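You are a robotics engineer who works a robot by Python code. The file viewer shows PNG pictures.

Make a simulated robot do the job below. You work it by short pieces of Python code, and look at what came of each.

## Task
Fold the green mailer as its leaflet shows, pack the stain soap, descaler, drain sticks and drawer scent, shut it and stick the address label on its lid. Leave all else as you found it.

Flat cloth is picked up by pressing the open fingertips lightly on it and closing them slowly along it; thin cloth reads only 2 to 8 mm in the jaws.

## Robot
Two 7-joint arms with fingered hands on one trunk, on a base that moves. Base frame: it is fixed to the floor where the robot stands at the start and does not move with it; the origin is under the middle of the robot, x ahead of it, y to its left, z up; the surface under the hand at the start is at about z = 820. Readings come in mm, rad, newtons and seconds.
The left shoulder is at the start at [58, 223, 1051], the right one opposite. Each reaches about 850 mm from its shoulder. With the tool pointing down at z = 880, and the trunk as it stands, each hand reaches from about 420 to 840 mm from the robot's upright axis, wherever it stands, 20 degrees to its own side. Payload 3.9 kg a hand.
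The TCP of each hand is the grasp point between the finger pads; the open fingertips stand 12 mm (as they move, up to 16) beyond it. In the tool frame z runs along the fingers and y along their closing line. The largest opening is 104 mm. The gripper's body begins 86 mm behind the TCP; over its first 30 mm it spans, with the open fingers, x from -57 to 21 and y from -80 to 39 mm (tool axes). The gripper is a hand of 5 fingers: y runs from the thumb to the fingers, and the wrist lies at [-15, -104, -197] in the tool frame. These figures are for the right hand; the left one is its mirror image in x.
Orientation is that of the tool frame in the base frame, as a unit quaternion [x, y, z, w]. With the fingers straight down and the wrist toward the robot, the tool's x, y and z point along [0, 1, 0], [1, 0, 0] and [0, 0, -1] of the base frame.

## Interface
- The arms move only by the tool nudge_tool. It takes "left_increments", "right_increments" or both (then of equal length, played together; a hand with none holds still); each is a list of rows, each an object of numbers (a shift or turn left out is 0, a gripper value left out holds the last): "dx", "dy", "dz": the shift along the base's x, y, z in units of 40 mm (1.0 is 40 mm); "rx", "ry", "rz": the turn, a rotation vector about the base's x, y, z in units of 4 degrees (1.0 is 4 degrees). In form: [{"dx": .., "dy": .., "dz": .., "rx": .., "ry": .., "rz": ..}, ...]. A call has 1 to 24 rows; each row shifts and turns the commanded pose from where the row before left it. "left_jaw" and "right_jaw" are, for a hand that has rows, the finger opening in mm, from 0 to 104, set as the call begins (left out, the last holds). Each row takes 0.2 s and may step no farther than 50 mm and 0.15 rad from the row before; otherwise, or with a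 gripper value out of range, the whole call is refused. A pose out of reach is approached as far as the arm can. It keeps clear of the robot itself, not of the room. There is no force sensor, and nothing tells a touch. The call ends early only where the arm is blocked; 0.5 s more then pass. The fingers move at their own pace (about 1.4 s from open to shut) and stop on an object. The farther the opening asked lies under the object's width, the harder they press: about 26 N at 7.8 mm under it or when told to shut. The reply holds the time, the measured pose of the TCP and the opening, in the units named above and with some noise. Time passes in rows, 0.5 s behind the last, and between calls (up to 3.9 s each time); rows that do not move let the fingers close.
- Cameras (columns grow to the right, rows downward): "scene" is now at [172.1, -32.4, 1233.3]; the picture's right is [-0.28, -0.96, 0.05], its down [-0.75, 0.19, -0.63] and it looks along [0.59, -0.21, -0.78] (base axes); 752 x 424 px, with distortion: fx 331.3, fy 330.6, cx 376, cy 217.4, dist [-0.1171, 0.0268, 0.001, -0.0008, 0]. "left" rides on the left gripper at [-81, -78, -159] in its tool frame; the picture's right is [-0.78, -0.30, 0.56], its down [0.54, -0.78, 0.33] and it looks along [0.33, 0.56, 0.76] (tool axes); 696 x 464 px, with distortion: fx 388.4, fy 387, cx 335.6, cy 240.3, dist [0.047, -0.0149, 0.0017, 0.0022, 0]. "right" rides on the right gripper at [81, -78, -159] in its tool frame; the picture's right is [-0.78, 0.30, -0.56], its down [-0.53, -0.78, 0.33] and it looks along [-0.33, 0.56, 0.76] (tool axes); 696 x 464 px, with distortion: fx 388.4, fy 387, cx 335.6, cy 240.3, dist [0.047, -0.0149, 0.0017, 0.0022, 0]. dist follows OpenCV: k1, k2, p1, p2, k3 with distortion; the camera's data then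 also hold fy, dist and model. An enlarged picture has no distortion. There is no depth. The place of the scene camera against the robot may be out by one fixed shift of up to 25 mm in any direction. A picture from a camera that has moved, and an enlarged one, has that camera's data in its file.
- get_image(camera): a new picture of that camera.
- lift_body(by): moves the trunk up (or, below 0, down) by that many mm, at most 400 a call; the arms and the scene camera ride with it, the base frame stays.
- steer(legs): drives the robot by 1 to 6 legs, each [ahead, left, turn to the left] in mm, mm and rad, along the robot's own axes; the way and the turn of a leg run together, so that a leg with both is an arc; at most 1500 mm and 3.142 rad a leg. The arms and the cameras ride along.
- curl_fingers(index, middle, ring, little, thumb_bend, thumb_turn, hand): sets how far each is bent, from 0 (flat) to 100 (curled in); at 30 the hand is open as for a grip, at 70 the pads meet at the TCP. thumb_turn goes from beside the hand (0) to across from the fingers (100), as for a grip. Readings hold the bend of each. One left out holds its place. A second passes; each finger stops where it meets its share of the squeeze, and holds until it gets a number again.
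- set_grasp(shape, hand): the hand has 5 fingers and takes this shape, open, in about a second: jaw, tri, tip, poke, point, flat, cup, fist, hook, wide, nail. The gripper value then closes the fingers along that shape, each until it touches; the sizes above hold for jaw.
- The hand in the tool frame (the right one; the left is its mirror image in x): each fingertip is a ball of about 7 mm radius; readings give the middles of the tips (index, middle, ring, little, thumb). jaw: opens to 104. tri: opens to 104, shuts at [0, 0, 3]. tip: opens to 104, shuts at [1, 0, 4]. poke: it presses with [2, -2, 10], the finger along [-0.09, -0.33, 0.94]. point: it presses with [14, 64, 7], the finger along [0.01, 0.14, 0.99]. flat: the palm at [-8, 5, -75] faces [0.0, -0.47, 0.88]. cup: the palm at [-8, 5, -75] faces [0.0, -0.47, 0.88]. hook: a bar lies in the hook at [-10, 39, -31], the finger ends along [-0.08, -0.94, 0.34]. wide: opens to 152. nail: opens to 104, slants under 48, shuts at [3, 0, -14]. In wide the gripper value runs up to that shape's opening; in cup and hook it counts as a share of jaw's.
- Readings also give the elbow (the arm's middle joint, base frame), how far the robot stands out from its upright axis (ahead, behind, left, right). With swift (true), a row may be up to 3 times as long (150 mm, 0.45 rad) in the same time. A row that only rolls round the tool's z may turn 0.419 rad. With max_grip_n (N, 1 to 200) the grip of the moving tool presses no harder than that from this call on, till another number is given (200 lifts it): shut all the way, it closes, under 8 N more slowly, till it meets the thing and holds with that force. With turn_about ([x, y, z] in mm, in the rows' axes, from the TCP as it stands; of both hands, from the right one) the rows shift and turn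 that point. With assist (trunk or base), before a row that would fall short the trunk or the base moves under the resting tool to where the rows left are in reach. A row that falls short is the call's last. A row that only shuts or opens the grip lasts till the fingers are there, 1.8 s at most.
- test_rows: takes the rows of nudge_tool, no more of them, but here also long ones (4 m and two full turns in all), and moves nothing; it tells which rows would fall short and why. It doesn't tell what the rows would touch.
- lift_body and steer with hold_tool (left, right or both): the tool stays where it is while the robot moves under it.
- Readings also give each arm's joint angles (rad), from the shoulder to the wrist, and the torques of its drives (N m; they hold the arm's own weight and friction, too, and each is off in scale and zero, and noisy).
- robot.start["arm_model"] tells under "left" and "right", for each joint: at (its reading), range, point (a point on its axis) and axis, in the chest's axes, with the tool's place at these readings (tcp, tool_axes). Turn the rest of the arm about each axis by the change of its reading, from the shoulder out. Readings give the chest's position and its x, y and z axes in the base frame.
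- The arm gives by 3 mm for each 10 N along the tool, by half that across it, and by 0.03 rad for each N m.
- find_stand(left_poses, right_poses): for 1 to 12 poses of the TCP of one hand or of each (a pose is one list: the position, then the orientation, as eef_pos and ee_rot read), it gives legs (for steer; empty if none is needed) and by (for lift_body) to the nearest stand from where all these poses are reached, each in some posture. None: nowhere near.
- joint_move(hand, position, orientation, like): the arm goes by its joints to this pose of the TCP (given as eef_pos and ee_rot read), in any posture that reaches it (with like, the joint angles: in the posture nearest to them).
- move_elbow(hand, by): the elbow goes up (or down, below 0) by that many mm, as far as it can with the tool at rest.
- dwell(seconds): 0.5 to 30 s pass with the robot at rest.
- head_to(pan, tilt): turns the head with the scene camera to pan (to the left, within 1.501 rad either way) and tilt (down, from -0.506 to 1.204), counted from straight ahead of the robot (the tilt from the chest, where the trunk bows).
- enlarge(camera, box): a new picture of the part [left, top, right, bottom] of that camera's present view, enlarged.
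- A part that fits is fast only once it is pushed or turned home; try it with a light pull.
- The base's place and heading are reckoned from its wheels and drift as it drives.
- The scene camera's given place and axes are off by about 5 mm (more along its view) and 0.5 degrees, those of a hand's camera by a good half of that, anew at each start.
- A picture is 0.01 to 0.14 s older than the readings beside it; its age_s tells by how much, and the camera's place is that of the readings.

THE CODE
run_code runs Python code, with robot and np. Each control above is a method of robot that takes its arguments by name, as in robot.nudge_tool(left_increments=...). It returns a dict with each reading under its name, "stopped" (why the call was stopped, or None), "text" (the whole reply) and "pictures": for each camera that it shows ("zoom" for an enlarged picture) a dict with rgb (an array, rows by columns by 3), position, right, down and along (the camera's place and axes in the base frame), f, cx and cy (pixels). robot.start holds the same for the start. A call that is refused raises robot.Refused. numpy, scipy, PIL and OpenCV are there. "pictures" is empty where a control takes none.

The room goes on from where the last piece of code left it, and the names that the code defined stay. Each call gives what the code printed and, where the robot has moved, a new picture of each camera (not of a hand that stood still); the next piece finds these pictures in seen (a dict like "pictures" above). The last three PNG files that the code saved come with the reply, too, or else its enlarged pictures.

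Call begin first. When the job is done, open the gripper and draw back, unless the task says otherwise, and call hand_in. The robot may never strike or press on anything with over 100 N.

Request:
begin()

```text
The code runs in /workdir/runs/start0.
time: 0.0
left_eef_pos: [503.4, -10.5, 1019.5]
left_ee_rot: [0.706, 0.708, 0.0, -0.001]
left_grip_width: 103.6
left_shape: jaw
left_bend: [30.0, 30.0, 30.0, 30.0, 30.0, 97.0]
left_fingertips: [[-5.6, 58.0, 3.5], [11.7, 59.7, 3.6], [28.0, 60.2, -0.5], [43.1, 56.4, -18.0], [-0.6, -59.6, 2.3]]
left_joint angles: [1.82, 0.227, -1.129, 1.745, 1.049, -1.916, 1.3]
left_joint torques: [16.39, -0.14, 5.18, 0.0, -0.73, 0.25, 0.01]
left_elbow: [375.9, 280.2, 1084.1]
right_eef_pos: [365.7, -346.1, 1091.0]
right_ee_rot: [0.707, 0.707, 0.0, -0.001]
right_grip_width: 103.6
right_shape: jaw
right_bend: [30.0, 30.0, 30.0, 30.0, 30.0, 97.0]
right_fingertips: [[5.4, 57.7, 3.3], [-10.5, 59.4, 4.4], [-28.0, 58.8, 0.7], [-43.7, 57.2, -19.3], [0.2, -59.5, 1.5]]
right_joint angles: [0.188, 1.798, 0.759, 2.128, -1.351, 1.578, -2.44]
right_joint torques: [6.02, 11.62, 5.32, -2.82, -0.68, -0.58, 0.03]
right_elbow: [71.8, -538.5, 1137.1]
trunk travel left (down, up): [-175.0, 216.0]
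robot x, y, heading: [-3.1, 0.6, 0.0]
stands out: [580.0, 424.0, 343.0, 615.0]
chest position: [19.8, -2.3, 1056.7]
chest axes: [[0.9858, 0.0003, -0.1678], [0.0, 1.0, 0.0018], [0.1678, -0.0017, 0.9858]]
head pan, tilt: [-0.291, 0.73]
at 0 s; pictures: scene, right, left
```

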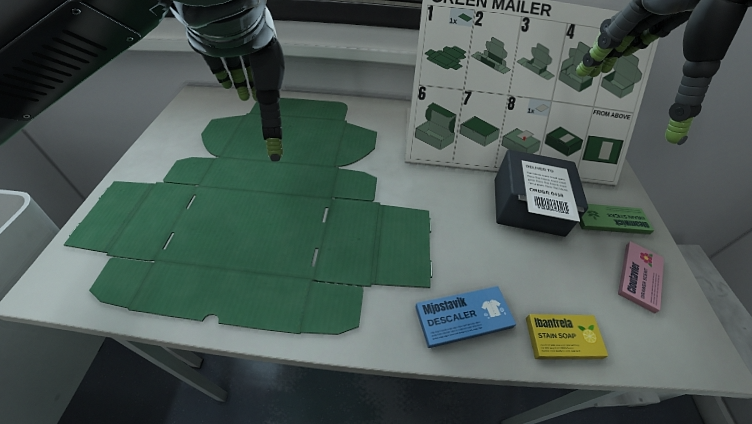

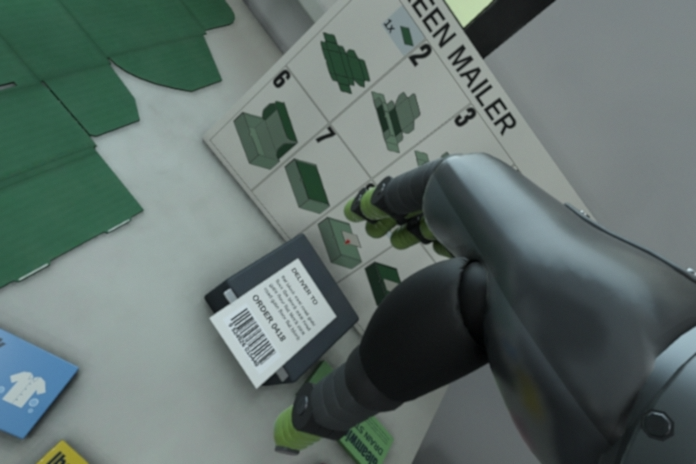

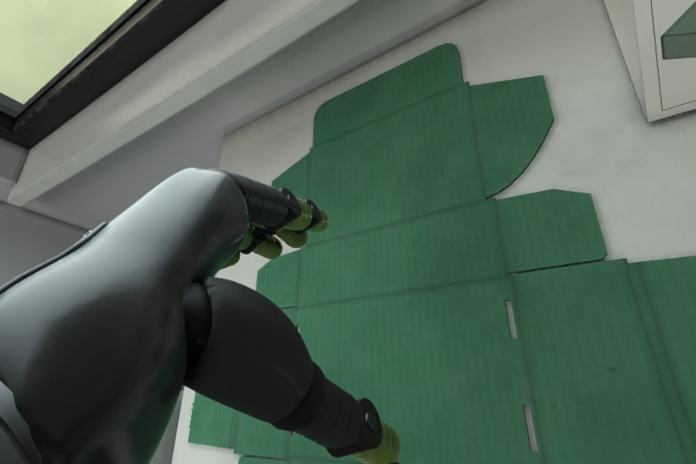

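```python
print(robot.start.keys())
print(robot.start['text'])
print(robot.start['arm_model'])
r=robot.enlarge(camera='scene', box=[400,0,660,190])
print(r['text'])
from PIL import Image
Image.fromarray(r['pictures']['zoom']['rgb']).save('z1.png')
print({k:(v if k!='rgb' else v.shape) for k,v in r['pictures']['zoom'].items()})
```

```text
dict_keys(['stopped', 'text', 'time', 'left_eef_pos', 'left_ee_rot', 'left_grip_width', 'left_shape', 'left_bend', 'left_fingertips', 'left_joint angles', 'left_joint torques', 'left_elbow', 'right_eef_pos', 'right_ee_rot', 'right_grip_width', 'right_shape', 'right_bend', 'right_fingertips', 'right_joint angles', 'right_joint torques', 'right_elbow', 'trunk travel left (down, up)', 'robot x, y, heading', 'stands out', 'chest position', 'chest axes', 'head pan, tilt', 'pictures', 'arm_model'])
time: 0.0
left_eef_pos: [503.4, -10.5, 1019.5]
left_ee_rot: [0.706, 0.708, 0.0, -0.001]
left_grip_width: 103.6
left_shape: jaw
left_bend: [30.0, 30.0, 30.0, 30.0, 30.0, 97.0]
left_fingertips: [[-5.6, 58.0, 3.5], [11.7, 59.7, 3.6], [28.0, 60.2, -0.5], [43.1, 56.4, -18.0], [-0.6, -59.6, 2.3]]
left_joint angles: [1.82, 0.227, -1.129, 1.745, 1.049, -1.916, 1.3]
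left_joint torques: [16.39, -0.14, 5.18, 0.0, -0.73, 0.25, 0.01]
left_elbow: [375.9, 280.2, 1084.1]
right_eef_pos: [365.7, -346.1, 1091.0]
right_ee_rot: [0.707, 0.707, 0.0, -0.001]
right_grip_width: 103.6
right_shape: jaw
right_bend: [30.0, 30.0, 30.0, 30.0, 30.0, 97.0]
right_fingertips: [[5.4, 57.7, 3.3], [-10.5, 59.4, 4.4], [-28.0, 58.8, 0.7], [-43.7, 57.2, -19.3], [0.2, -59.5, 1.5]]
right_joint angles: [0.188, 1.798, 0.759, 2.128, -1.351, 1.578, -2.44]
right_joint torques: [6.02, 11.62, 5.32, -2.82, -0.68, -0.58, 0.03]
right_elbow: [71.8, -538.5, 1137.1]
trunk travel left (down, up): [-175.0, 216.0]
robot x, y, heading: [-3.1, 0.6, 0.0]
stands out: [580.0, 424.0, 343.0, 615.0]
chest position: [19.8, -2.3, 1056.7]
chest axes: [[0.9858, 0.0003, -0.1678], [0.0, 1.0, 0.0018], [0.1678, -0.0017, 0.9858]]
head pan, tilt: [-0.291, 0.73]
{'left': {'at': [1.82038, 0.22724, -1.12923, 1.74446, 1.04912, -1.9162, 1.30097], 'range': [[-1.15192, 2.96706], [-0.40143, 2.56563], [-2.56563, 2.56563], [0.03491, 2.51327], [-2.86234, 2.86234], [-2.00713, 2.00713], [-3.00197, 3.00197]], 'point': [[38.6, 155.4, 0.2], [38.7, 224.9, 0.1], [131.4, 247.0, 23.8], [349.7, 281.1, 88.5], [361.5, 194.9, 135.2], [346.3, 8.6, 221.0], [386.3, 8.5, 183.3]], 'axis': [[-0.0003, -1.0, 0.0017], [-0.2482, 0.0018, 0.9687], [-0.9439, -0.2254, -0.2414], [0.3175, -0.4179, -0.8512], [0.0736, 0.9058, -0.4172], [-0.6615, -0.2688, -0.7002], [-0.7272, 0.0015, 0.6864]], 'slides': [False, False, False, False, False, False, False], 'tcp': [482.4, -6.8, 44.1], 'tool_axes': [[-0.0004, 1.0, -0.0027], [0.9858, 0.0009, 0.1677], [0.1677, -0.0026, -0.9858]]}, 'right': {'at': [0.1885, 1.79699, 0.75957, 2.12738, -1.35141, 1.5776, -2.43997], 'range': [[-1.15192, 2.96706], [-0.40143, 2.56563], [-2.56563, 2.56563], [0.03491, 2.51327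], [-2.86234, 2.86234], [-2.00713, 2.00713], [-3.00197, 3.00197]], 'point': [[38.5, -151.7, 0.7], [38.5, -221.2, 0.8], [34.3, -316.9, 22.7], [36.3, -537.2, 89.5], [92.1, -489.5, 155.6], [198.9, -356.5, 270.4], [238.9, -356.7, 232.6]], 'axis': [[-0.0003, -1.0, 0.0017], [-0.9821, 0.0, -0.1885], [-0.0426, -0.9741, 0.222], [-0.8094, 0.1639, 0.5639], [0.5198, 0.6467, 0.5581], [-0.4428, 0.7627, -0.4714], [0.727, -0.0023, -0.6867]], 'slides': [False, False, False, False, False, False, False], 'tcp': [334.9, -342.1, 93.4], 'tool_axes': [[0.0005, 1.0, -0.0028], [0.9859, 0.0, 0.1673], [0.1673, -0.0028, -0.9859]]}}
1.91 times; it has an f, cx and cy of its own
{'position': array([ 172.1,  -32.4, 1233.3]), 'right': array([-0.2837, -0.9578,  0.0466]), 'down': array([-0.754 ,  0.1928, -0.6279]), 'along': array([ 0.5925, -0.2133, -0.7769]), 'f': 632.5, 'cx': 44.9, 'cy': 473.0, 'age_s': 0.105, 'rgb': (421, 752, 3)}
at 0 s; pictures: z1.png
```

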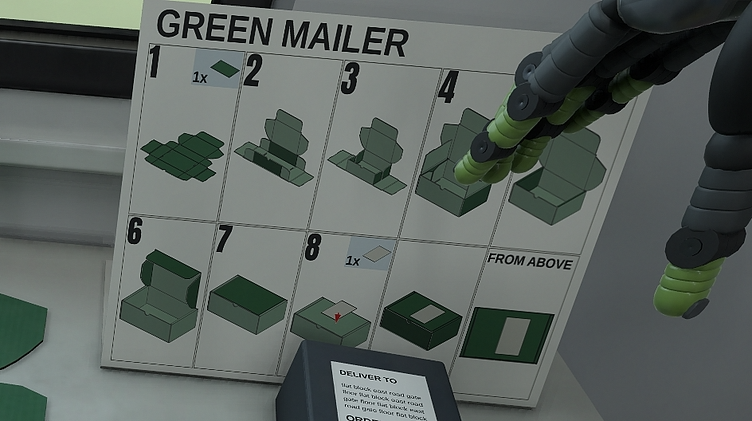

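```python
import cv2, json
from scipy.spatial.transform import Rotation as Rot, Slerp
from PIL import Image
np.set_printoptions(precision=1, suppress=True, linewidth=150)
S={'last':robot.start}
def upd(r):
    if 'left_eef_pos' in r: S['last']=r
    if r.get('stopped'): print('STOPPED:', r['stopped'])
    return r
def pose(h):
    r=S['last']; return np.array(r[h+'_eef_pos'],float), Rot.from_quat(r[h+'_ee_rot'])
def show(h=None):
    r=S['last']
    for hh in ([h] if h else ['left','right']):
        p,R=pose(hh)
        print(hh,p,'z',np.round(R.as_matrix()[:,2],2).tolist(),'y',np.round(R.as_matrix()[:,1],2).tolist(),'w',r[hh+'_grip_width'],r[hh+'_shape'],'q',r[hh+'_joint angles'])
    print('t',r['time'],'chest',r['chest position'],'base',r['robot x, y, heading'])
def zoom(cam,box,name):
    r=robot.enlarge(camera=cam,box=box); z=r['pictures']['zoom']; Image.fromarray(z['rgb']).save(name); return z
r=upd(robot.nudge_tool(right_increments=[{'dy':-1,'dx':-0.2}]*4))
print(r['text'])
zoom('scene',[410,10,545,105],'z1.png');zoom('scene',[520,10,660,110],'z2.png');zoom('scene',[405,90,545,175],'z3.png')
```

```text
time: 1.3
left_eef_pos: [503.7, -10.5, 1019.5]
left_ee_rot: [0.706, 0.708, 0.0, -0.001]
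left_grip_width: 103.6
left_shape: jaw
left_bend: [30.0, 30.0, 30.0, 30.0, 30.0, 97.0]
left_fingertips: [[-5.6, 58.0, 3.5], [11.7, 59.7, 3.6], [28.0, 60.2, -0.5], [43.1, 56.4, -18.0], [-0.6, -59.6, 2.3]]
left_joint angles: [1.82, 0.229, -1.129, 1.744, 1.051, -1.915, 1.299]
left_joint torques: [16.03, 0.15, 5.26, 0.53, -0.67, 0.31, 0.0]
left_elbow: [378.3, 280.0, 1084.5]
right_eef_pos: [336.9, -505.9, 1089.2]
right_ee_rot: [0.706, 0.708, 0.001, -0.003]
right_grip_width: 104.0
right_shape: jaw
right_bend: [30.0, 30.0, 30.0, 30.0, 30.0, 97.0]
right_fingertips: [[5.4, 57.7, 3.3], [-10.5, 59.4, 4.4], [-28.0, 58.8, 0.7], [-43.7, 57.2, -19.3], [0.2, -59.5, 1.5]]
right_joint angles: [0.363, 1.457, 0.819, 1.824, -1.578, 1.95, -2.955]
right_joint torques: [5.02, 15.06, 4.09, 0.62, -0.37, -0.74, 0.01]
right_elbow: [77.7, -550.9, 1031.8]
right joints allow a turn about the tool's z of: [0.524, 0.0]
trunk travel left (down, up): [-175.0, 216.0]
robot x, y, heading: [-3.1, 0.6, 0.0]
stands out: [580.0, 424.0, 342.0, 611.0]
chest position: [20.0, -1.6, 1056.0]
chest axes: [[0.9858, 0.0005, -0.1677], [0.0, 1.0, 0.0026], [0.1677, -0.0025, 0.9858]]
head pan, tilt: [-0.291, 0.73]
at 1 s; pictures: scene, right, z1.png, z2.png, z3.png
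```

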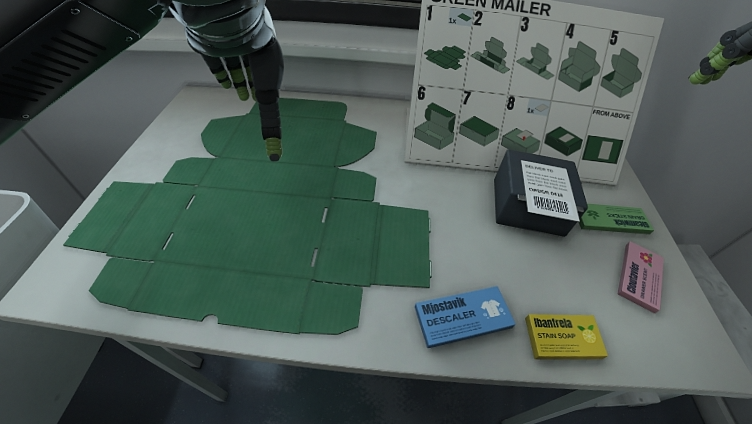

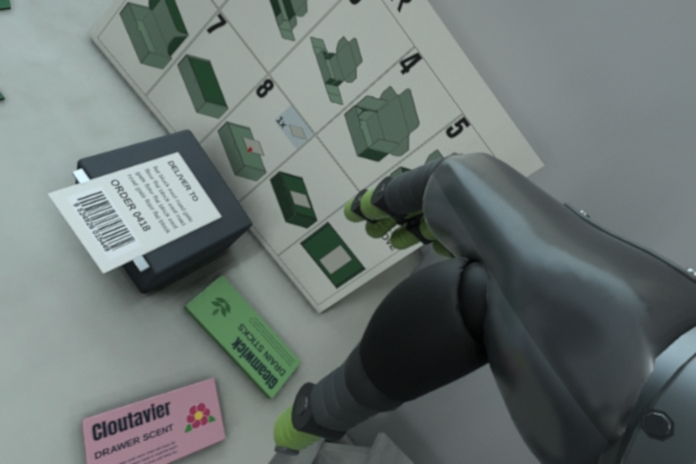

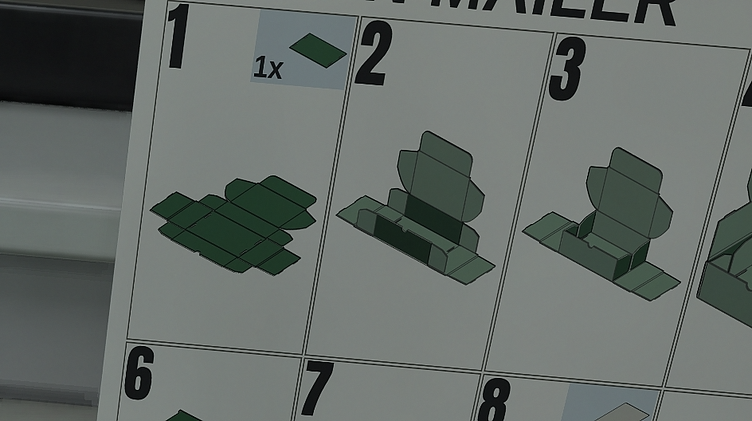

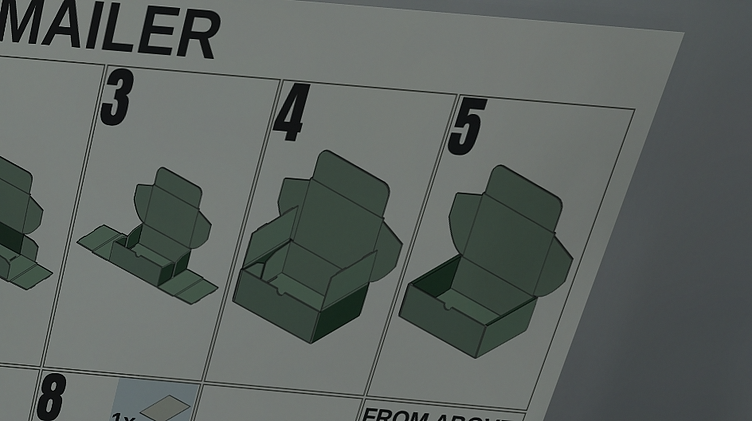

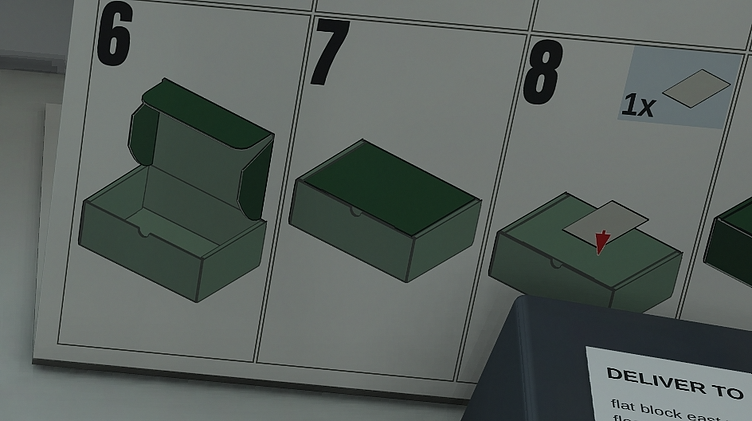

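```python
zoom('scene',[545,105,635,180],'z1.png');zoom('scene',[555,35,645,105],'z2.png');zoom('scene',[465,30,560,90],'z3.png')
```

```text
at 1 s; pictures: z1.png, z2.png, z3.png
```

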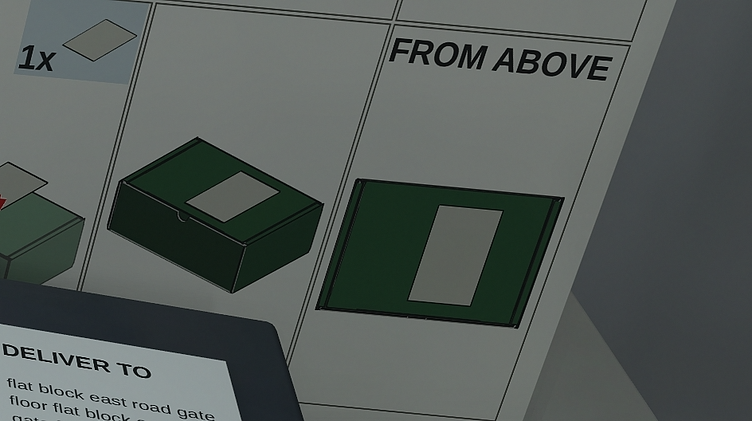

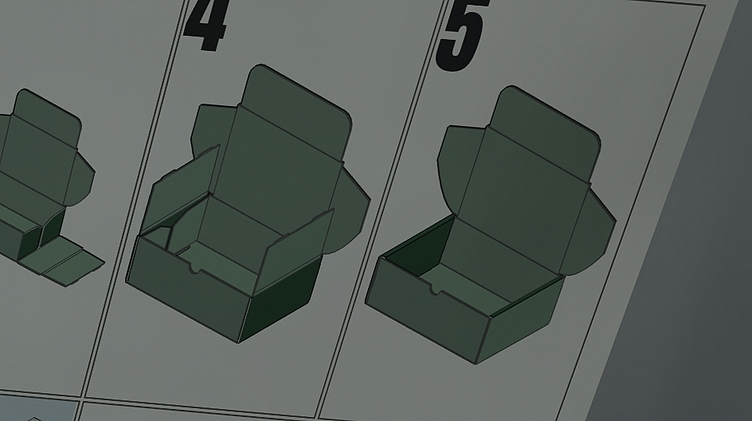

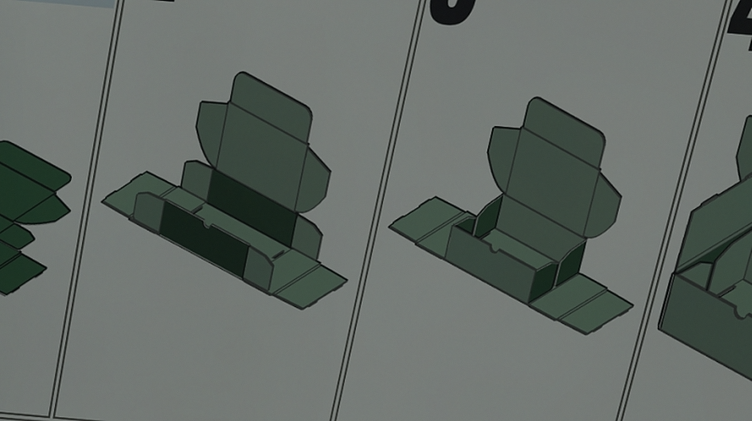

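```python
for c in seen: print(c,{k:(v if k!='rgb' else v.shape) for k,v in seen[c].items()})
r=upd(robot.nudge_tool(left_increments=[{'dy':1,'dx':-0.4,'dz':0.3}]*7))
r=upd(robot.head_to(pan=0.1,tilt=0.8))
show()
for c in r['pictures']: print(c,{k:(v if k!='rgb' else v.shape) for k,v in r['pictures'][c].items()})
```

```text
scene {'position': array([ 171.9,  -33.4, 1233.3]), 'right': array([-0.3, -1. ,  0. ]), 'down': array([-0.8,  0.2, -0.6]), 'along': array([ 0.6, -0.2, -0.8]), 'f': 331.3, 'cx': 376.0, 'cy': 217.4, 'fy': 330.6, 'dist': array([-0.1,  0. ,  0. , -0. ,  0. ]), 'model': 'radial', 'age_s': 0.104, 'rgb': (424, 752, 3)}
right {'position': array([ 260.6, -427.3, 1250.9]), 'right': array([ 0.3, -0.8,  0.6]), 'down': array([-0.8, -0.5, -0.3]), 'along': array([ 0.6, -0.3, -0.8]), 'f': 388.4, 'cx': 335.6, 'cy': 240.3, 'fy': 387.0, 'dist': array([ 0., -0.,  0.,  0.,  0.]), 'model': 'radial', 'age_s': 0.104, 'rgb': (464, 696, 3)}
left {'position': array([ 425.6,  -90.3, 1177.2]), 'right': array([-0.3, -0.8, -0.6]), 'down': array([-0.8,  0.5, -0.3]), 'along': array([ 0.6,  0.3, -0.8]), 'f': 388.4, 'cx': 335.6, 'cy': 240.3, 'fy': 387.0, 'dist': array([ 0., -0.,  0.,  0.,  0.]), 'model': 'radial', 'age_s': 0.098, 'rgb': (464, 696, 3)}
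left [ 393.3  270.7 1101.9] z [-0.0, 0.0, -1.0] y [1.0, 0.0, -0.0] w 103.8 jaw q [2.112, 1.127, -1.054, 2.117, 1.616, -1.866, 0.967]
right [ 335.9 -504.9 1090.1] z [-0.0, 0.0, -1.0] y [1.0, 0.0, -0.0] w 104.0 jaw q [0.358, 1.443, 0.815, 1.829, -1.592, 1.95, -2.964]
t 4.5 chest [16.9, -0.0, 1060.7] base [-3.1, 0.6, 0.0]
at 4 s; pictures: scene, left
```

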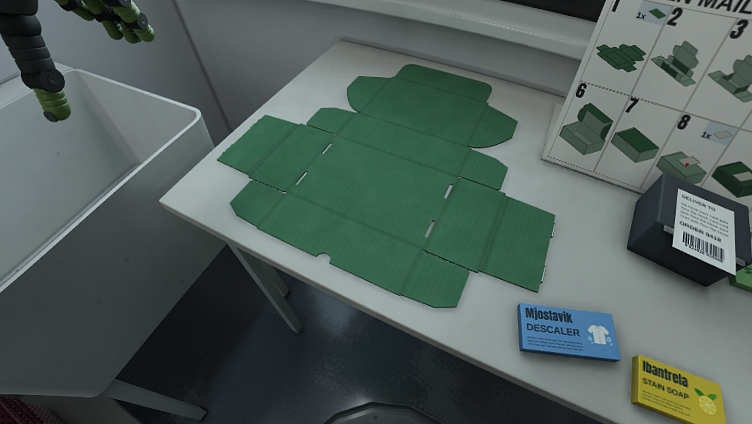

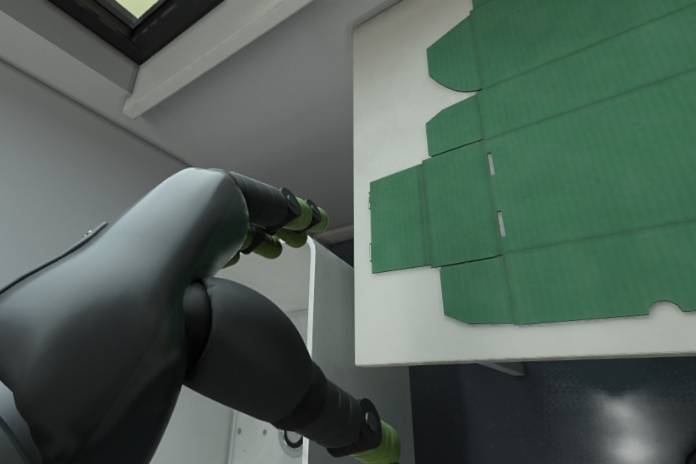

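```python
np.set_printoptions(precision=2, suppress=True, linewidth=150)
def KD(P):
    K=np.array([[P['f'],0,P['cx']],[0,P.get('fy',P['f']),P['cy']],[0,0,1.]])
    D=np.array(P['dist'],float) if 'dist' in P and P['dist'] is not None else np.zeros(5)
    return K,D
def Rcam(P):
    M=np.array([P['right'],P['down'],P['along']],float)
    U,_,Vt=np.linalg.svd(M); return U@Vt
def cpos(P): return np.array(P['position'],float)+P.get('off',0)
def proj(P,X):
    X=np.atleast_2d(np.array(X,float)); K,D=KD(P)
    c=(X-cpos(P))@Rcam(P).T
    x=c[:,0]/c[:,2]; y=c[:,1]/c[:,2]; r2=x*x+y*y
    k=1+D[0]*r2+D[1]*r2**2+D[4]*r2**3
    xd=x*k+2*D[2]*x*y+D[3]*(r2+2*x*x); yd=y*k+D[2]*(r2+2*y*y)+2*D[3]*x*y
    uv=np.stack([K[0,0]*xd+K[0,2],K[1,1]*yd+K[1,2]],1)
    uv[(c[:,2]<=1)|(r2>3.5)]=-1e4
    return uv
def ray(P,uv):
    K,D=KD(P)
    n=cv2.undistortPointsIter(np.array([[uv]],float),K,D,None,None,(3,50,1e-9))[0,0]
    d=Rcam(P).T@np.array([n[0],n[1],1]); return cpos(P),d/np.linalg.norm(d)
def onz(P,uv,z):
    o,d=ray(P,uv); return o+d*(z-o[2])/d[2]
def tri(obs):
    A=np.zeros((3,3));b=np.zeros(3);rs=[]
    for P,uv in obs:
        o,d=ray(P,uv); M=np.eye(3)-np.outer(d,d); A+=M; b+=M@o; rs.append((o,M))
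    X=np.linalg.solve(A,b); return X,[round(float(np.linalg.norm(M@(X-o))),1) for o,M in rs]
def ortho(P,z,xr,yr,s=2,name=None,grid=50,gain=1.0):
    xs=np.arange(xr[1],xr[0],-1/s); ys=np.arange(yr[1],yr[0],-1/s)
    XX,YY=np.meshgrid(xs,ys,indexing='ij')
    uv=proj(P,np.stack([XX.ravel(),YY.ravel(),np.full(XX.size,z)],1)).astype(np.float32)
    im=cv2.remap(np.ascontiguousarray(P['rgb']),uv[:,0].reshape(XX.shape),uv[:,1].reshape(XX.shape),cv2.INTER_CUBIC)
    im=np.clip(im*gain,0,255).astype(np.uint8)
    if grid:
        for x in range(int(np.ceil(xr[0]/grid)*grid),int(xr[1]),grid):
            v=int((xr[1]-x)*s); cv2.line(im,(0,v),(12,v),(255,255,0),1); cv2.putText(im,str(x),(14,v+4),0,0.4,(255,255,0),1)
            for y in range(int(np.ceil(yr[0]/grid)*grid),int(yr[1]),grid):
                u=int((yr[1]-y)*s); cv2.drawMarker(im,(u,v),(255,0,0),cv2.MARKER_CROSS,5,1)
        for y in range(int(np.ceil(yr[0]/grid)*grid),int(yr[1]),grid):
            u=int((yr[1]-y)*s); cv2.line(im,(u,0),(u,12),(255,255,0),1); cv2.putText(im,str(y),(u-12,24),0,0.4,(255,255,0),1)
    if name: Image.fromarray(im).save(name)
    return im
P0=dict(seen)
ortho(seen['scene'],822,(250,800),(-300,350),1.6,'o1.png',gain=1.4)
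ortho(seen['left'],822,(250,800),(-300,350),1.6,'o2.png',gain=1.2)
ortho(robot.start['pictures']['left'],822,(250,800),(-300,350),1.6,'o3.png',gain=1.2)
```

```text
at 4 s; pictures: o1.png, o2.png, o3.png
```

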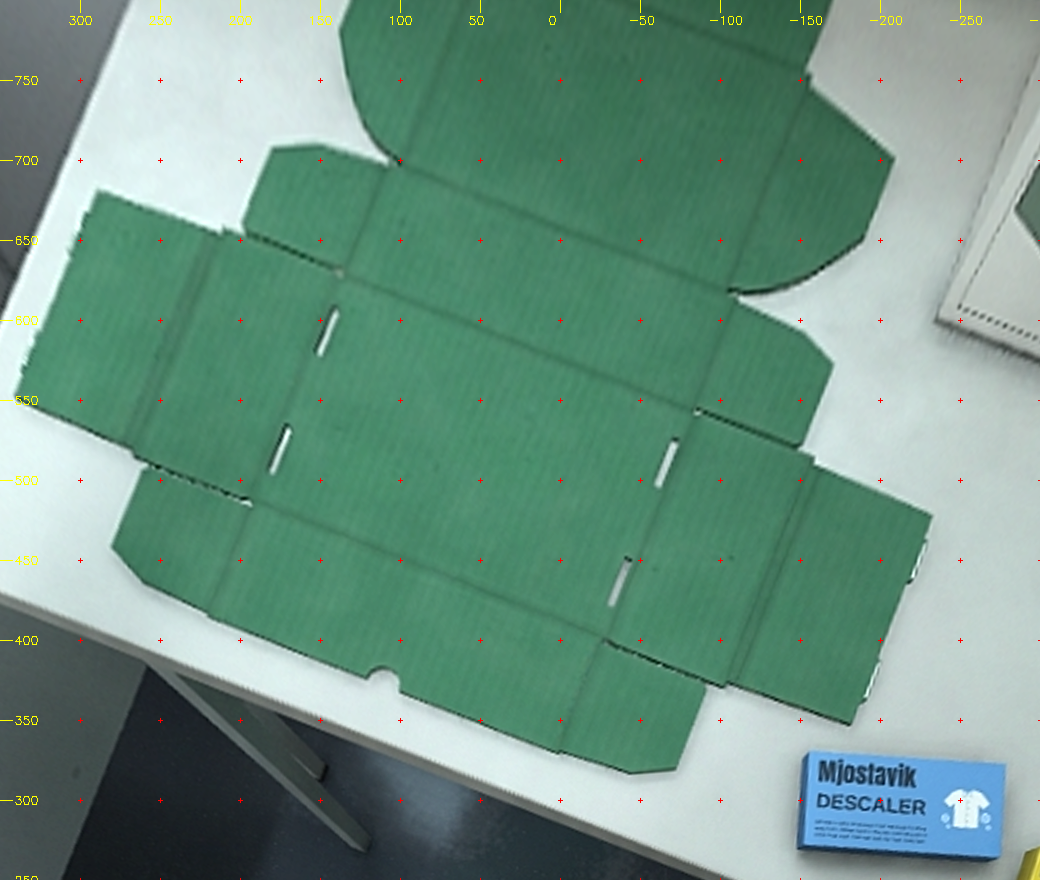

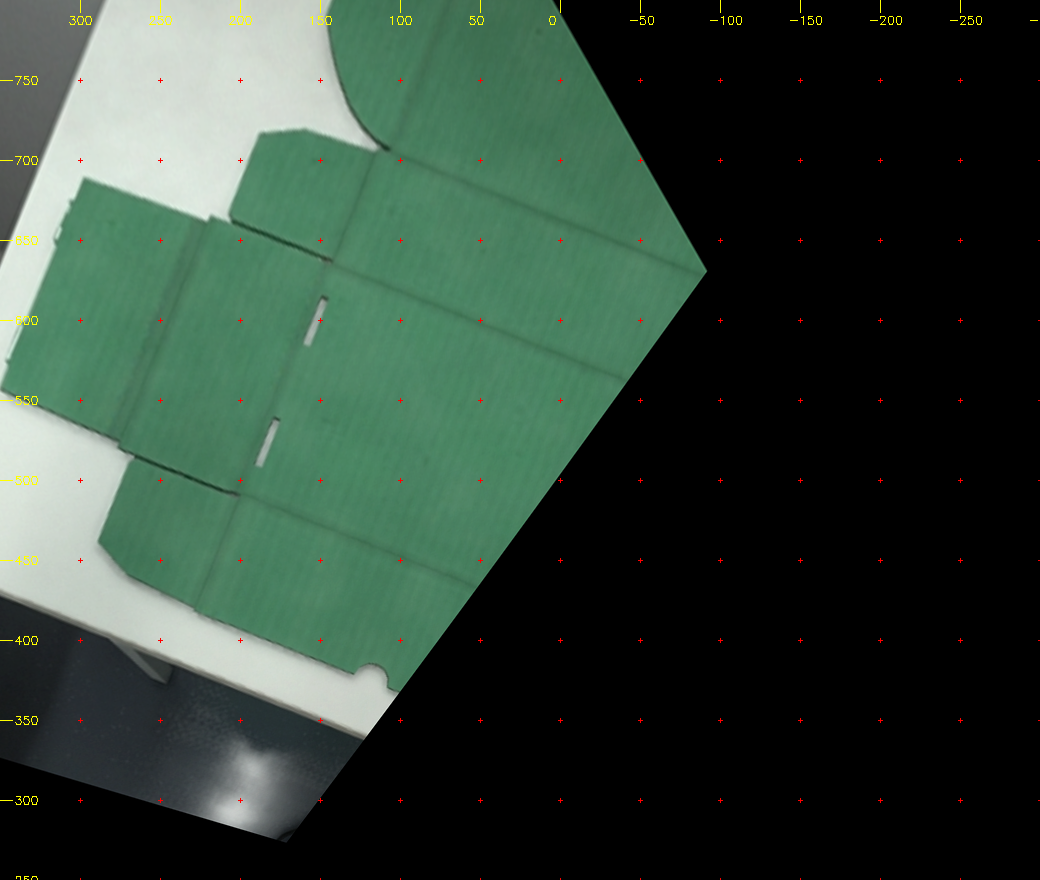

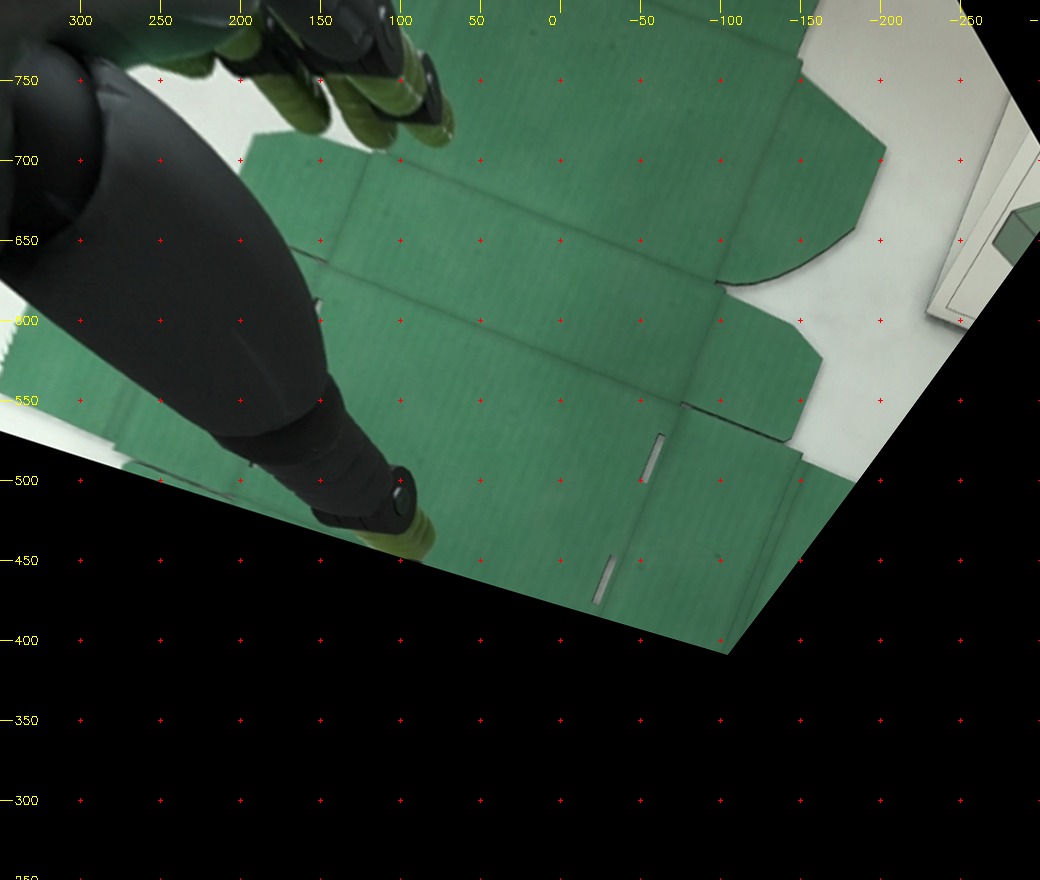

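```python
zoom('scene',[400,190,570,315],'z1.png');zoom('scene',[205,105,345,240],'z2.png');zoom('left',[350,130,540,340],'z3.png')
```

```text
at 4 s; pictures: z1.png, z2.png, z3.png
```

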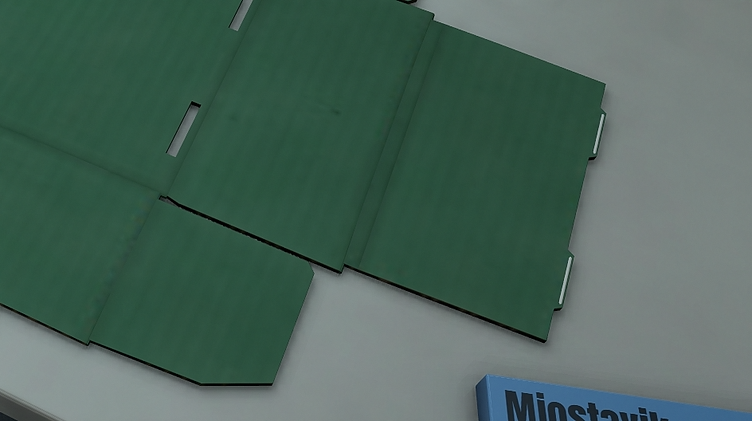

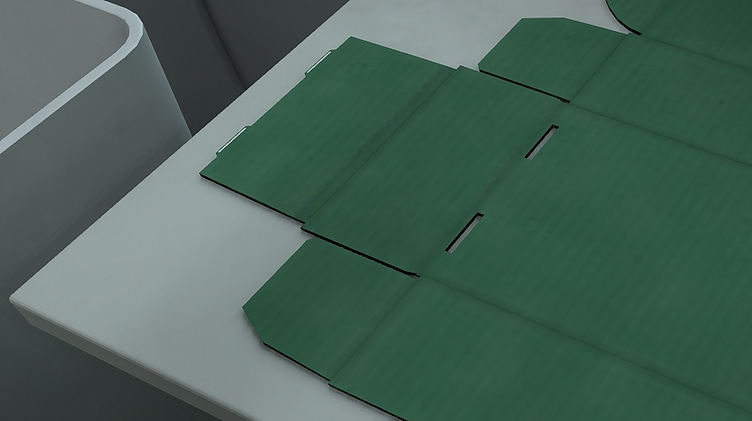

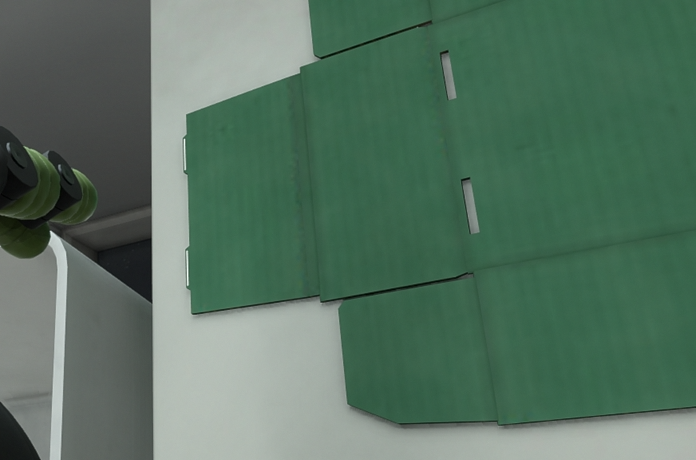

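```python
ims=[];PS=[]
for pan,tilt in [(1.2,0.9),(0.5,1.2),(-0.5,1.2),(-1.2,0.9)]:
    upd(robot.head_to(pan=pan,tilt=tilt)); P=robot.get_image(camera='scene')['pictures']['scene']; PS.append(P); ims.append(np.clip(P['rgb']*1.5,0,255).astype(np.uint8))
Image.fromarray(np.vstack([np.hstack(ims[:2]),np.hstack(ims[2:])])).save('z1.png')
upd(robot.head_to(pan=-0.1,tilt=0.75))
```

```text
at 13 s; pictures: scene, z1.png
```

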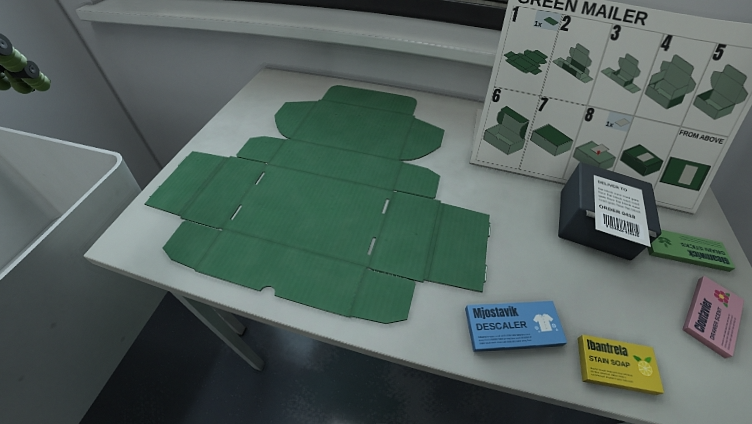

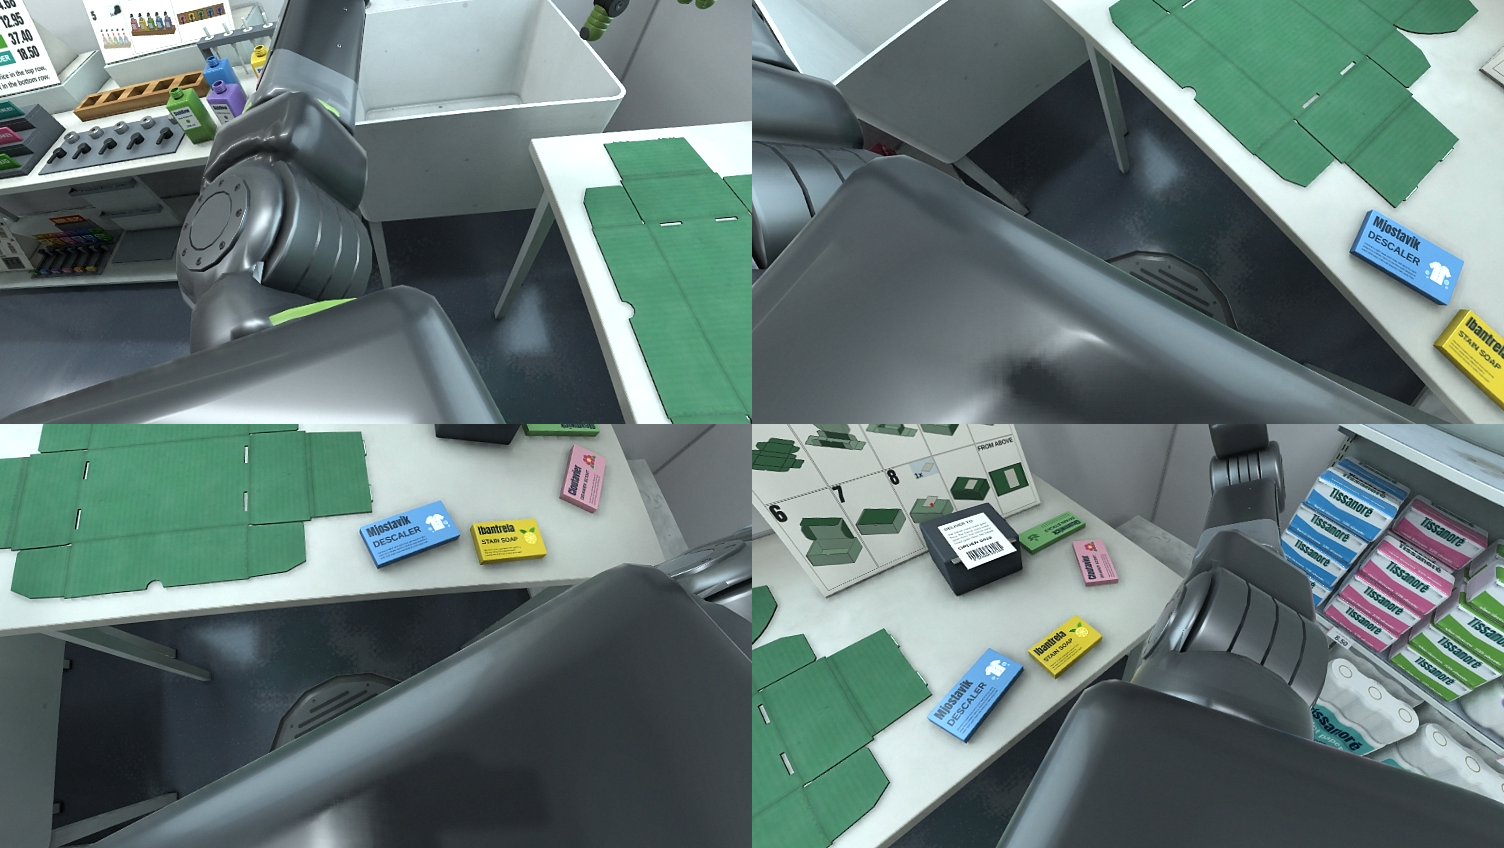

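```python
X,e=tri([(P0['scene'],(199,113)),(P0['left'],(309,237))]);print(X,e)
zs=X[2]
print('sink near corner',onz(PS[1],(83,85),zs), 'edge',onz(PS[0],(360,122),zs),onz(PS[0],(620,97),zs))
print('table corner',tri([(P0['scene'],(160,201)),(P0['left'],(356,364))]), tri([(P0['scene'],(341,39)),(P0['left'],(353,26)),(robot.start['pictures']['left'],(223,134))]))
for uv in [(83,253),(263,67),(640,418),(400,360)]: print(onz(seen['scene'],uv,820))
print('base front',onz(PS[1],(1150-752,252),150),onz(PS[1],(1236-752,320),150),onz(PS[2],(275,745-424),150))
print(S['last']['text'])
```

```text
[653.55 411.92 843.88] [0.6, 0.6]
sink near corner [158.15 591.51 843.88] edge [197.68 579.62 843.88] [639.1  404.52 843.88]
table corner (array([468.46, 429.47, 797.2 ]), [1.5, 1.5]) (array([1017.34,  194.78,  819.72]), [7.9, 3.6, 4.7])
[460.9  412.92 820.  ]
[1004.82  190.86  820.  ]
[ 166.08 -329.86  820.  ]
[270.25 -57.05 820.  ]
base front [229.21 104.05 150.  ] [ 165.43 -226.02  150.  ] [152.87 207.61 150.  ]
time: 12.5
left_eef_pos: [393.3, 270.7, 1101.9]
left_ee_rot: [0.707, 0.707, 0.0, -0.001]
left_grip_width: 103.8
left_shape: jaw
left_bend: [30.0, 30.0, 30.0, 30.0, 30.0, 97.0]
left_fingertips: [[-5.6, 58.0, 3.5], [11.7, 59.7, 3.6], [28.0, 60.2, -0.5], [43.1, 56.4, -18.0], [-0.6, -59.6, 2.3]]
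left_joint angles: [2.112, 1.127, -1.054, 2.117, 1.616, -1.866, 0.967]
left_joint torques: [9.2, -3.71, 3.78, -1.97, -0.62, 0.53, 0.05]
left_elbow: [200.4, 512.4, 1123.0]
right_eef_pos: [335.9, -504.9, 1090.1]
right_ee_rot: [0.707, 0.707, 0.0, -0.001]
right_grip_width: 104.0
right_shape: jaw
right_bend: [30.0, 30.0, 30.0, 30.0, 30.0, 97.0]
right_fingertips: [[5.4, 57.7, 3.3], [-10.5, 59.4, 4.4], [-28.0, 58.8, 0.7], [-43.7, 57.2, -19.3], [0.2, -59.5, 1.5]]
right_joint angles: [0.358, 1.443, 0.815, 1.829, -1.592, 1.95, -2.964]
right_joint torques: [5.3, 14.82, 4.7, 0.19, -0.21, -0.65, -0.01]
right_elbow: [73.7, -547.8, 1028.6]
trunk travel left (down, up): [-175.0, 216.0]
robot x, y, heading: [-3.1, 0.6, 0.0]
stands out: [470.0, 423.0, 585.0, 609.0]
chest position: [16.9, -0.0, 1060.7]
chest axes: [[0.9868, 0.0001, -0.1617], [0.0, 1.0, 0.0007], [0.1617, -0.0007, 0.9868]]
head pan, tilt: [-0.101, 0.75]
at 13 s; pictures: none, as the robot has not moved
```

```python
print(onz(PS[0],(190,140),900),onz(PS[0],(228,122),900))
r=upd(robot.steer(legs=[[-44,205,-0.38]]))
r=upd(robot.head_to(pan=0.05,tilt=0.72))
print(r['text'])
```

```text
[-100.56  639.11  900.  ] [-26.22 647.14 900.  ]
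time: 15.9
left_eef_pos: [458.9, 313.0, 1103.1]
left_ee_rot: [0.828, 0.561, 0.001, -0.002]
left_grip_width: 103.8
left_shape: jaw
left_bend: [30.0, 30.0, 30.0, 30.0, 30.0, 97.0]
left_fingertips: [[-5.6, 58.0, 3.5], [11.7, 59.7, 3.6], [28.0, 60.2, -0.5], [43.1, 56.4, -18.0], [-0.6, -59.6, 2.3]]
left_joint angles: [2.112, 1.127, -1.054, 2.117, 1.616, -1.866, 0.967]
left_joint torques: [9.26, -4.13, 3.55, -1.95, -0.59, 0.49, -0.02]
left_elbow: [368.7, 611.7, 1120.1]
right_eef_pos: [119.2, -383.4, 1089.1]
right_ee_rot: [0.828, 0.561, 0.0, -0.001]
right_grip_width: 104.0
right_shape: jaw
right_bend: [30.0, 30.0, 30.0, 30.0, 30.0, 97.0]
right_fingertips: [[5.4, 57.7, 3.3], [-10.5, 59.4, 4.4], [-28.0, 58.8, 0.7], [-43.7, 57.2, -19.3], [0.2, -59.5, 1.5]]
right_joint angles: [0.358, 1.445, 0.815, 1.829, -1.592, 1.95, -2.964]
right_joint torques: [5.51, 14.65, 4.34, -0.04, -0.23, -0.71, 0.04]
right_elbow: [-140.6, -327.8, 1034.4]
trunk travel left (down, up): [-178.0, 213.0]
robot x, y, heading: [-7.6, 207.5, -0.379]
stands out: [470.0, 423.0, 585.0, 609.0]
chest position: [9.8, 203.3, 1059.3]
chest axes: [[0.9166, -0.3656, -0.1617], [0.3706, 0.9288, 0.0007], [0.1499, -0.0606, 0.9868]]
head pan, tilt: [0.051, 0.721]
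at 16 s; pictures: scene, right, left
```

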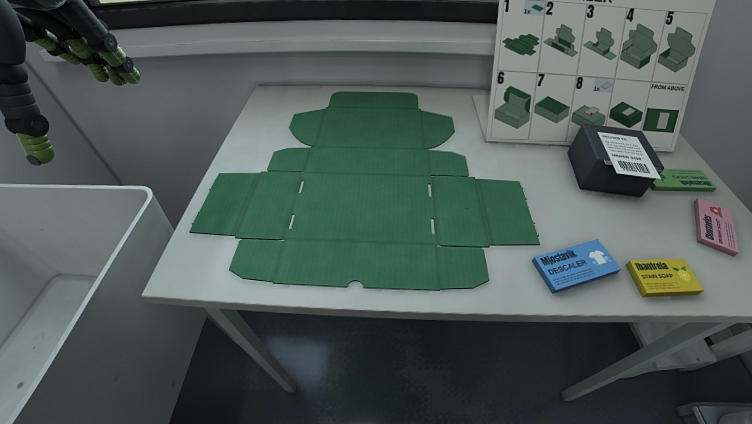

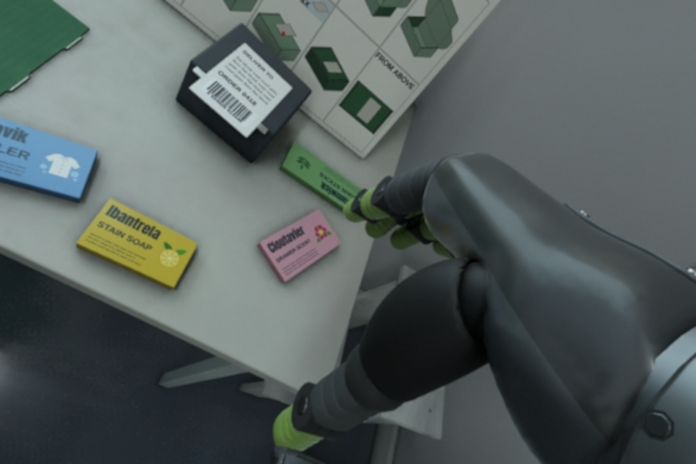

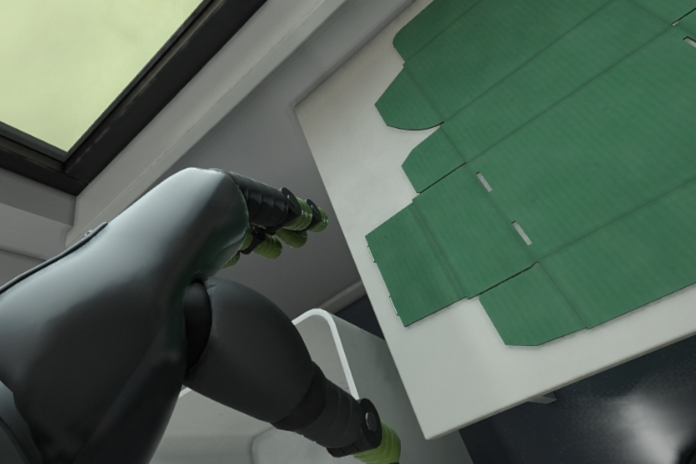

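```python
lib = r'''
import numpy as np, cv2
from scipy.spatial.transform import Rotation as Rot, Slerp
from scipy.optimize import least_squares
from PIL import Image
OW=np.array([520.,64.,820.]); RW=Rot.from_euler('z',-0.38)
def b2w(p): return RW.inv().apply(np.array(p,float)-OW)
def w2b(p): return RW.apply(np.array(p,float))+OW
def pose(h,r=None):
    r=r or S['last']; return b2w(r[h+'_eef_pos']), RW.inv()*Rot.from_quat(r[h+'_ee_rot'])
def tips(h,r=None):
    r=r or S['last']; p,R=pose(h,r); return p+R.apply(np.array(r[h+'_fingertips'],float))
def WP(P):
    Q=dict(P); Q['position']=b2w(P['position'])
    for k in ('right','down','along'): Q[k]=RW.inv().apply(np.array(P[k],float))
    return Q
def show(h=None):
    r=S['last']
    for hh in ([h] if h else ['left','right']):
        p,R=pose(hh); M=R.as_matrix()
        print(hh,np.round(p,1).tolist(),'z',np.round(M[:,2],2).tolist(),'y',np.round(M[:,1],2).tolist(),'w',r[hh+'_grip_width'],r[hh+'_shape'],'q',np.round(r[hh+'_joint angles'],2).tolist(),'elb',np.round(b2w(r[hh+'_elbow'])).tolist())
AM=robot.start['arm_model']
def chest(r=None):
    r=r or S['last']; M=np.array(r['chest axes'],float).T; U,_,Vt=np.linalg.svd(M)
    return b2w(r['chest position']), RW.inv().as_matrix()@(U@Vt)
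def rod(a,t):
    K=np.array([[0,-a[2],a[1]],[a[2],0,-a[0]],[-a[1],a[0],0]]); return np.eye(3)+np.sin(t)*K+(1-np.cos(t))*K@K
AMn={}
for h in AM:
    m=AM[h]; ax=np.array(m['axis']); ax/=np.linalg.norm(ax,axis=1)[:,None]
    T=np.array(m['tool_axes']).T; U,_,Vt=np.linalg.svd(T)
    AMn[h]=dict(at=np.array(m['at']),rng=np.array(m['range']),pt=np.array(m['point']),ax=ax,tcp=np.array(m['tcp']),T=U@Vt)
def fk(h,q,ch=None,full=False):
    m=AMn[h]; c,C=ch or chest(); R=C.copy(); t=c.copy(); pts=[];axs=[]
    for i in range(7):
        pts.append(R@m['pt'][i]+t); axs.append(R@m['ax'][i])
        Ri=rod(m['ax'][i],q[i]-m['at'][i]); t=t+R@(m['pt'][i]-Ri@m['pt'][i]); R=R@Ri
    if full: return R@m['tcp']+t, R@m['T'], np.array(pts), np.array(axs)
    return R@m['tcp']+t, R@m['T']
def ik(h,p,R,q0,ch=None,it=80,center=0.03):
    m=AMn[h]; ch=ch or chest(); q=np.array(q0,float); lo=m['rng'][:,0]+0.03; hi=m['rng'][:,1]-0.03; Rt=R.as_matrix(); mid=(lo+hi)/2; half=(hi-lo)/2
    for k in range(it):
        pp,RR,pts,axs=fk(h,q,ch,True)
        e=np.r_[(p-pp)/200,Rot.from_matrix(Rt@RR.T).as_rotvec()]
        J=np.vstack([np.cross(axs,pp-pts).T/200,axs.T])
        act=np.ones(7)
        for _ in range(3):
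            Ja=J*act; Jp=Ja.T@np.linalg.inv(Ja@Ja.T+1e-3*np.eye(6)); dq=Jp@e
            if k<it-10: dq+=(np.eye(7)-Jp@Ja)@(-center*10*((q-mid)/half)**5)*act
            bad=((q<=lo+1e-6)&(dq<0))|((q>=hi-1e-6)&(dq>0))
            if not bad.any(): break
            act[bad]=0
        n=np.abs(dq).max()
        if n>0.3: dq*=0.3/n
        q=np.clip(q+dq,lo,hi)
        if n<2e-4: break
    pp,RR,pts,axs=fk(h,q,ch,True)
    err=np.linalg.norm(p-pp)+200*np.linalg.norm(Rot.from_matrix(Rt@RR.T).as_rotvec())
    return q,err,float(np.min(np.minimum(q-lo,hi-q))),pts
def Rzy(z,y):
    z=np.array(z,float); z/=np.linalg.norm(z); y=np.array(y,float); y=y-z*(y@z); y/=np.linalg.norm(y)
    return Rot.from_matrix(np.stack([np.cross(y,z),y,z],1))
RD=Rzy([0,0,-1],[1,0,0])
def RY(yaw,pitch=0,roll=0):
    # yaw: heading of tool y (deg, left +); pitch: fingers tilt forward (toward that heading); roll about heading axis
    return Rot.from_euler('z',yaw,degrees=True)*Rot.from_euler('x',roll,degrees=True)*Rot.from_euler('y',-pitch,degrees=True)*RD
'''
open('lib1.py','w').write(lib); exec(lib)
for h in ['left','right']:
    p,R=fk(h,S['last'][h+'_joint angles']); pp,RR=pose(h); print(p,pp,np.degrees((Rot.from_matrix(R)*RR.inv()).magnitude()))
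print(chest()); show()
for h,sg in [('left',1),('right',-1)]:
    print(h)
    q0=S['last']['left_joint angles'] if h=='left' else [1.0,1.0,0.5,2.0,-1.3,1.0,-1.5]
    for p in [(-150,0,10),(0,60*sg,10),(0,280*sg,10),(200,150*sg,10)]:
        out=[]
        for pitch in (0,30,60):
            row=[]
            for yaw in (45,0,-45,-90,-135):
                q,e,mg,pts=ik(h,np.array(p,float),RY(yaw*sg,pitch),q0)
                row.append('%4.2f'%mg if e<2 else ' -- ')
            out.append(' '.join(row))
        print(p,' | '.join(out))
```

```text
[-150.45  212.12  282.44] [-149.1   208.57  283.1 ] 0.24298254349118764
[-207.46 -562.63  270.92] [-206.26 -564.15  269.1 ] 0.19109632629008186
(array([-525.47,  -59.88,  239.3 ]), array([[ 0.99, -0.  ,  0.16],
       [ 0.  ,  1.  , -0.  ],
       [-0.16,  0.  ,  0.99]]))
left [-149.1, 208.6, 283.1] z [-0.0, 0.0, -1.0] y [1.0, 0.0, -0.0] w 103.8 jaw q [2.11, 1.13, -1.05, 2.12, 1.62, -1.87, 0.97] elb [-344.0, 453.0, 300.0]
right [-206.3, -564.1, 269.1] z [-0.0, 0.0, -1.0] y [1.0, 0.0, -0.0] w 104.0 jaw q [0.36, 1.44, 0.82, 1.83, -1.59, 1.95, -2.96] elb [-468.0, -609.0, 214.0]
left
(-150, 0, 10) 0.28 0.12 0.16 0.42 0.51 | 0.00  --   --  0.46 0.31 |  --  0.15 0.16 0.65 0.07
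(0, 60, 10) 0.31 0.56 0.69 0.64 0.25 | 0.03 0.31 0.51 0.58  --  |  --  0.40 0.62 0.40  -- 
(0, 280, 10) 0.39 0.61 0.87 0.42 0.04 | 0.12 0.36 0.84 0.19  --  | 0.53 0.44 1.00  --   -- 
(200, 150, 10) 0.55 0.78 0.25  --   --  | 0.44 0.98 0.81  --   --  | 0.42 0.85 0.68  --   -- 
right
(-150, 0, 10)  --  0.41 0.34  --   --  |  --  0.08  --  0.31  --  |  --   --   --  0.29  -- 
(0, -60, 10) 0.39 0.68 0.41  --   --  | 0.12 0.12 0.21 0.06  --  |  --   --  0.07  --   -- 
(0, -280, 10) 0.41 0.52  --   --   --  | 0.21  --  0.18  --   --  |  --   --  0.28  --   -- 
(200, -150, 10)  --  0.56  --   --   --  | 0.21 0.03 0.20  --   --  | 0.03  --  0.39  --   --
at 16 s; pictures: none, as the robot has not moved
```

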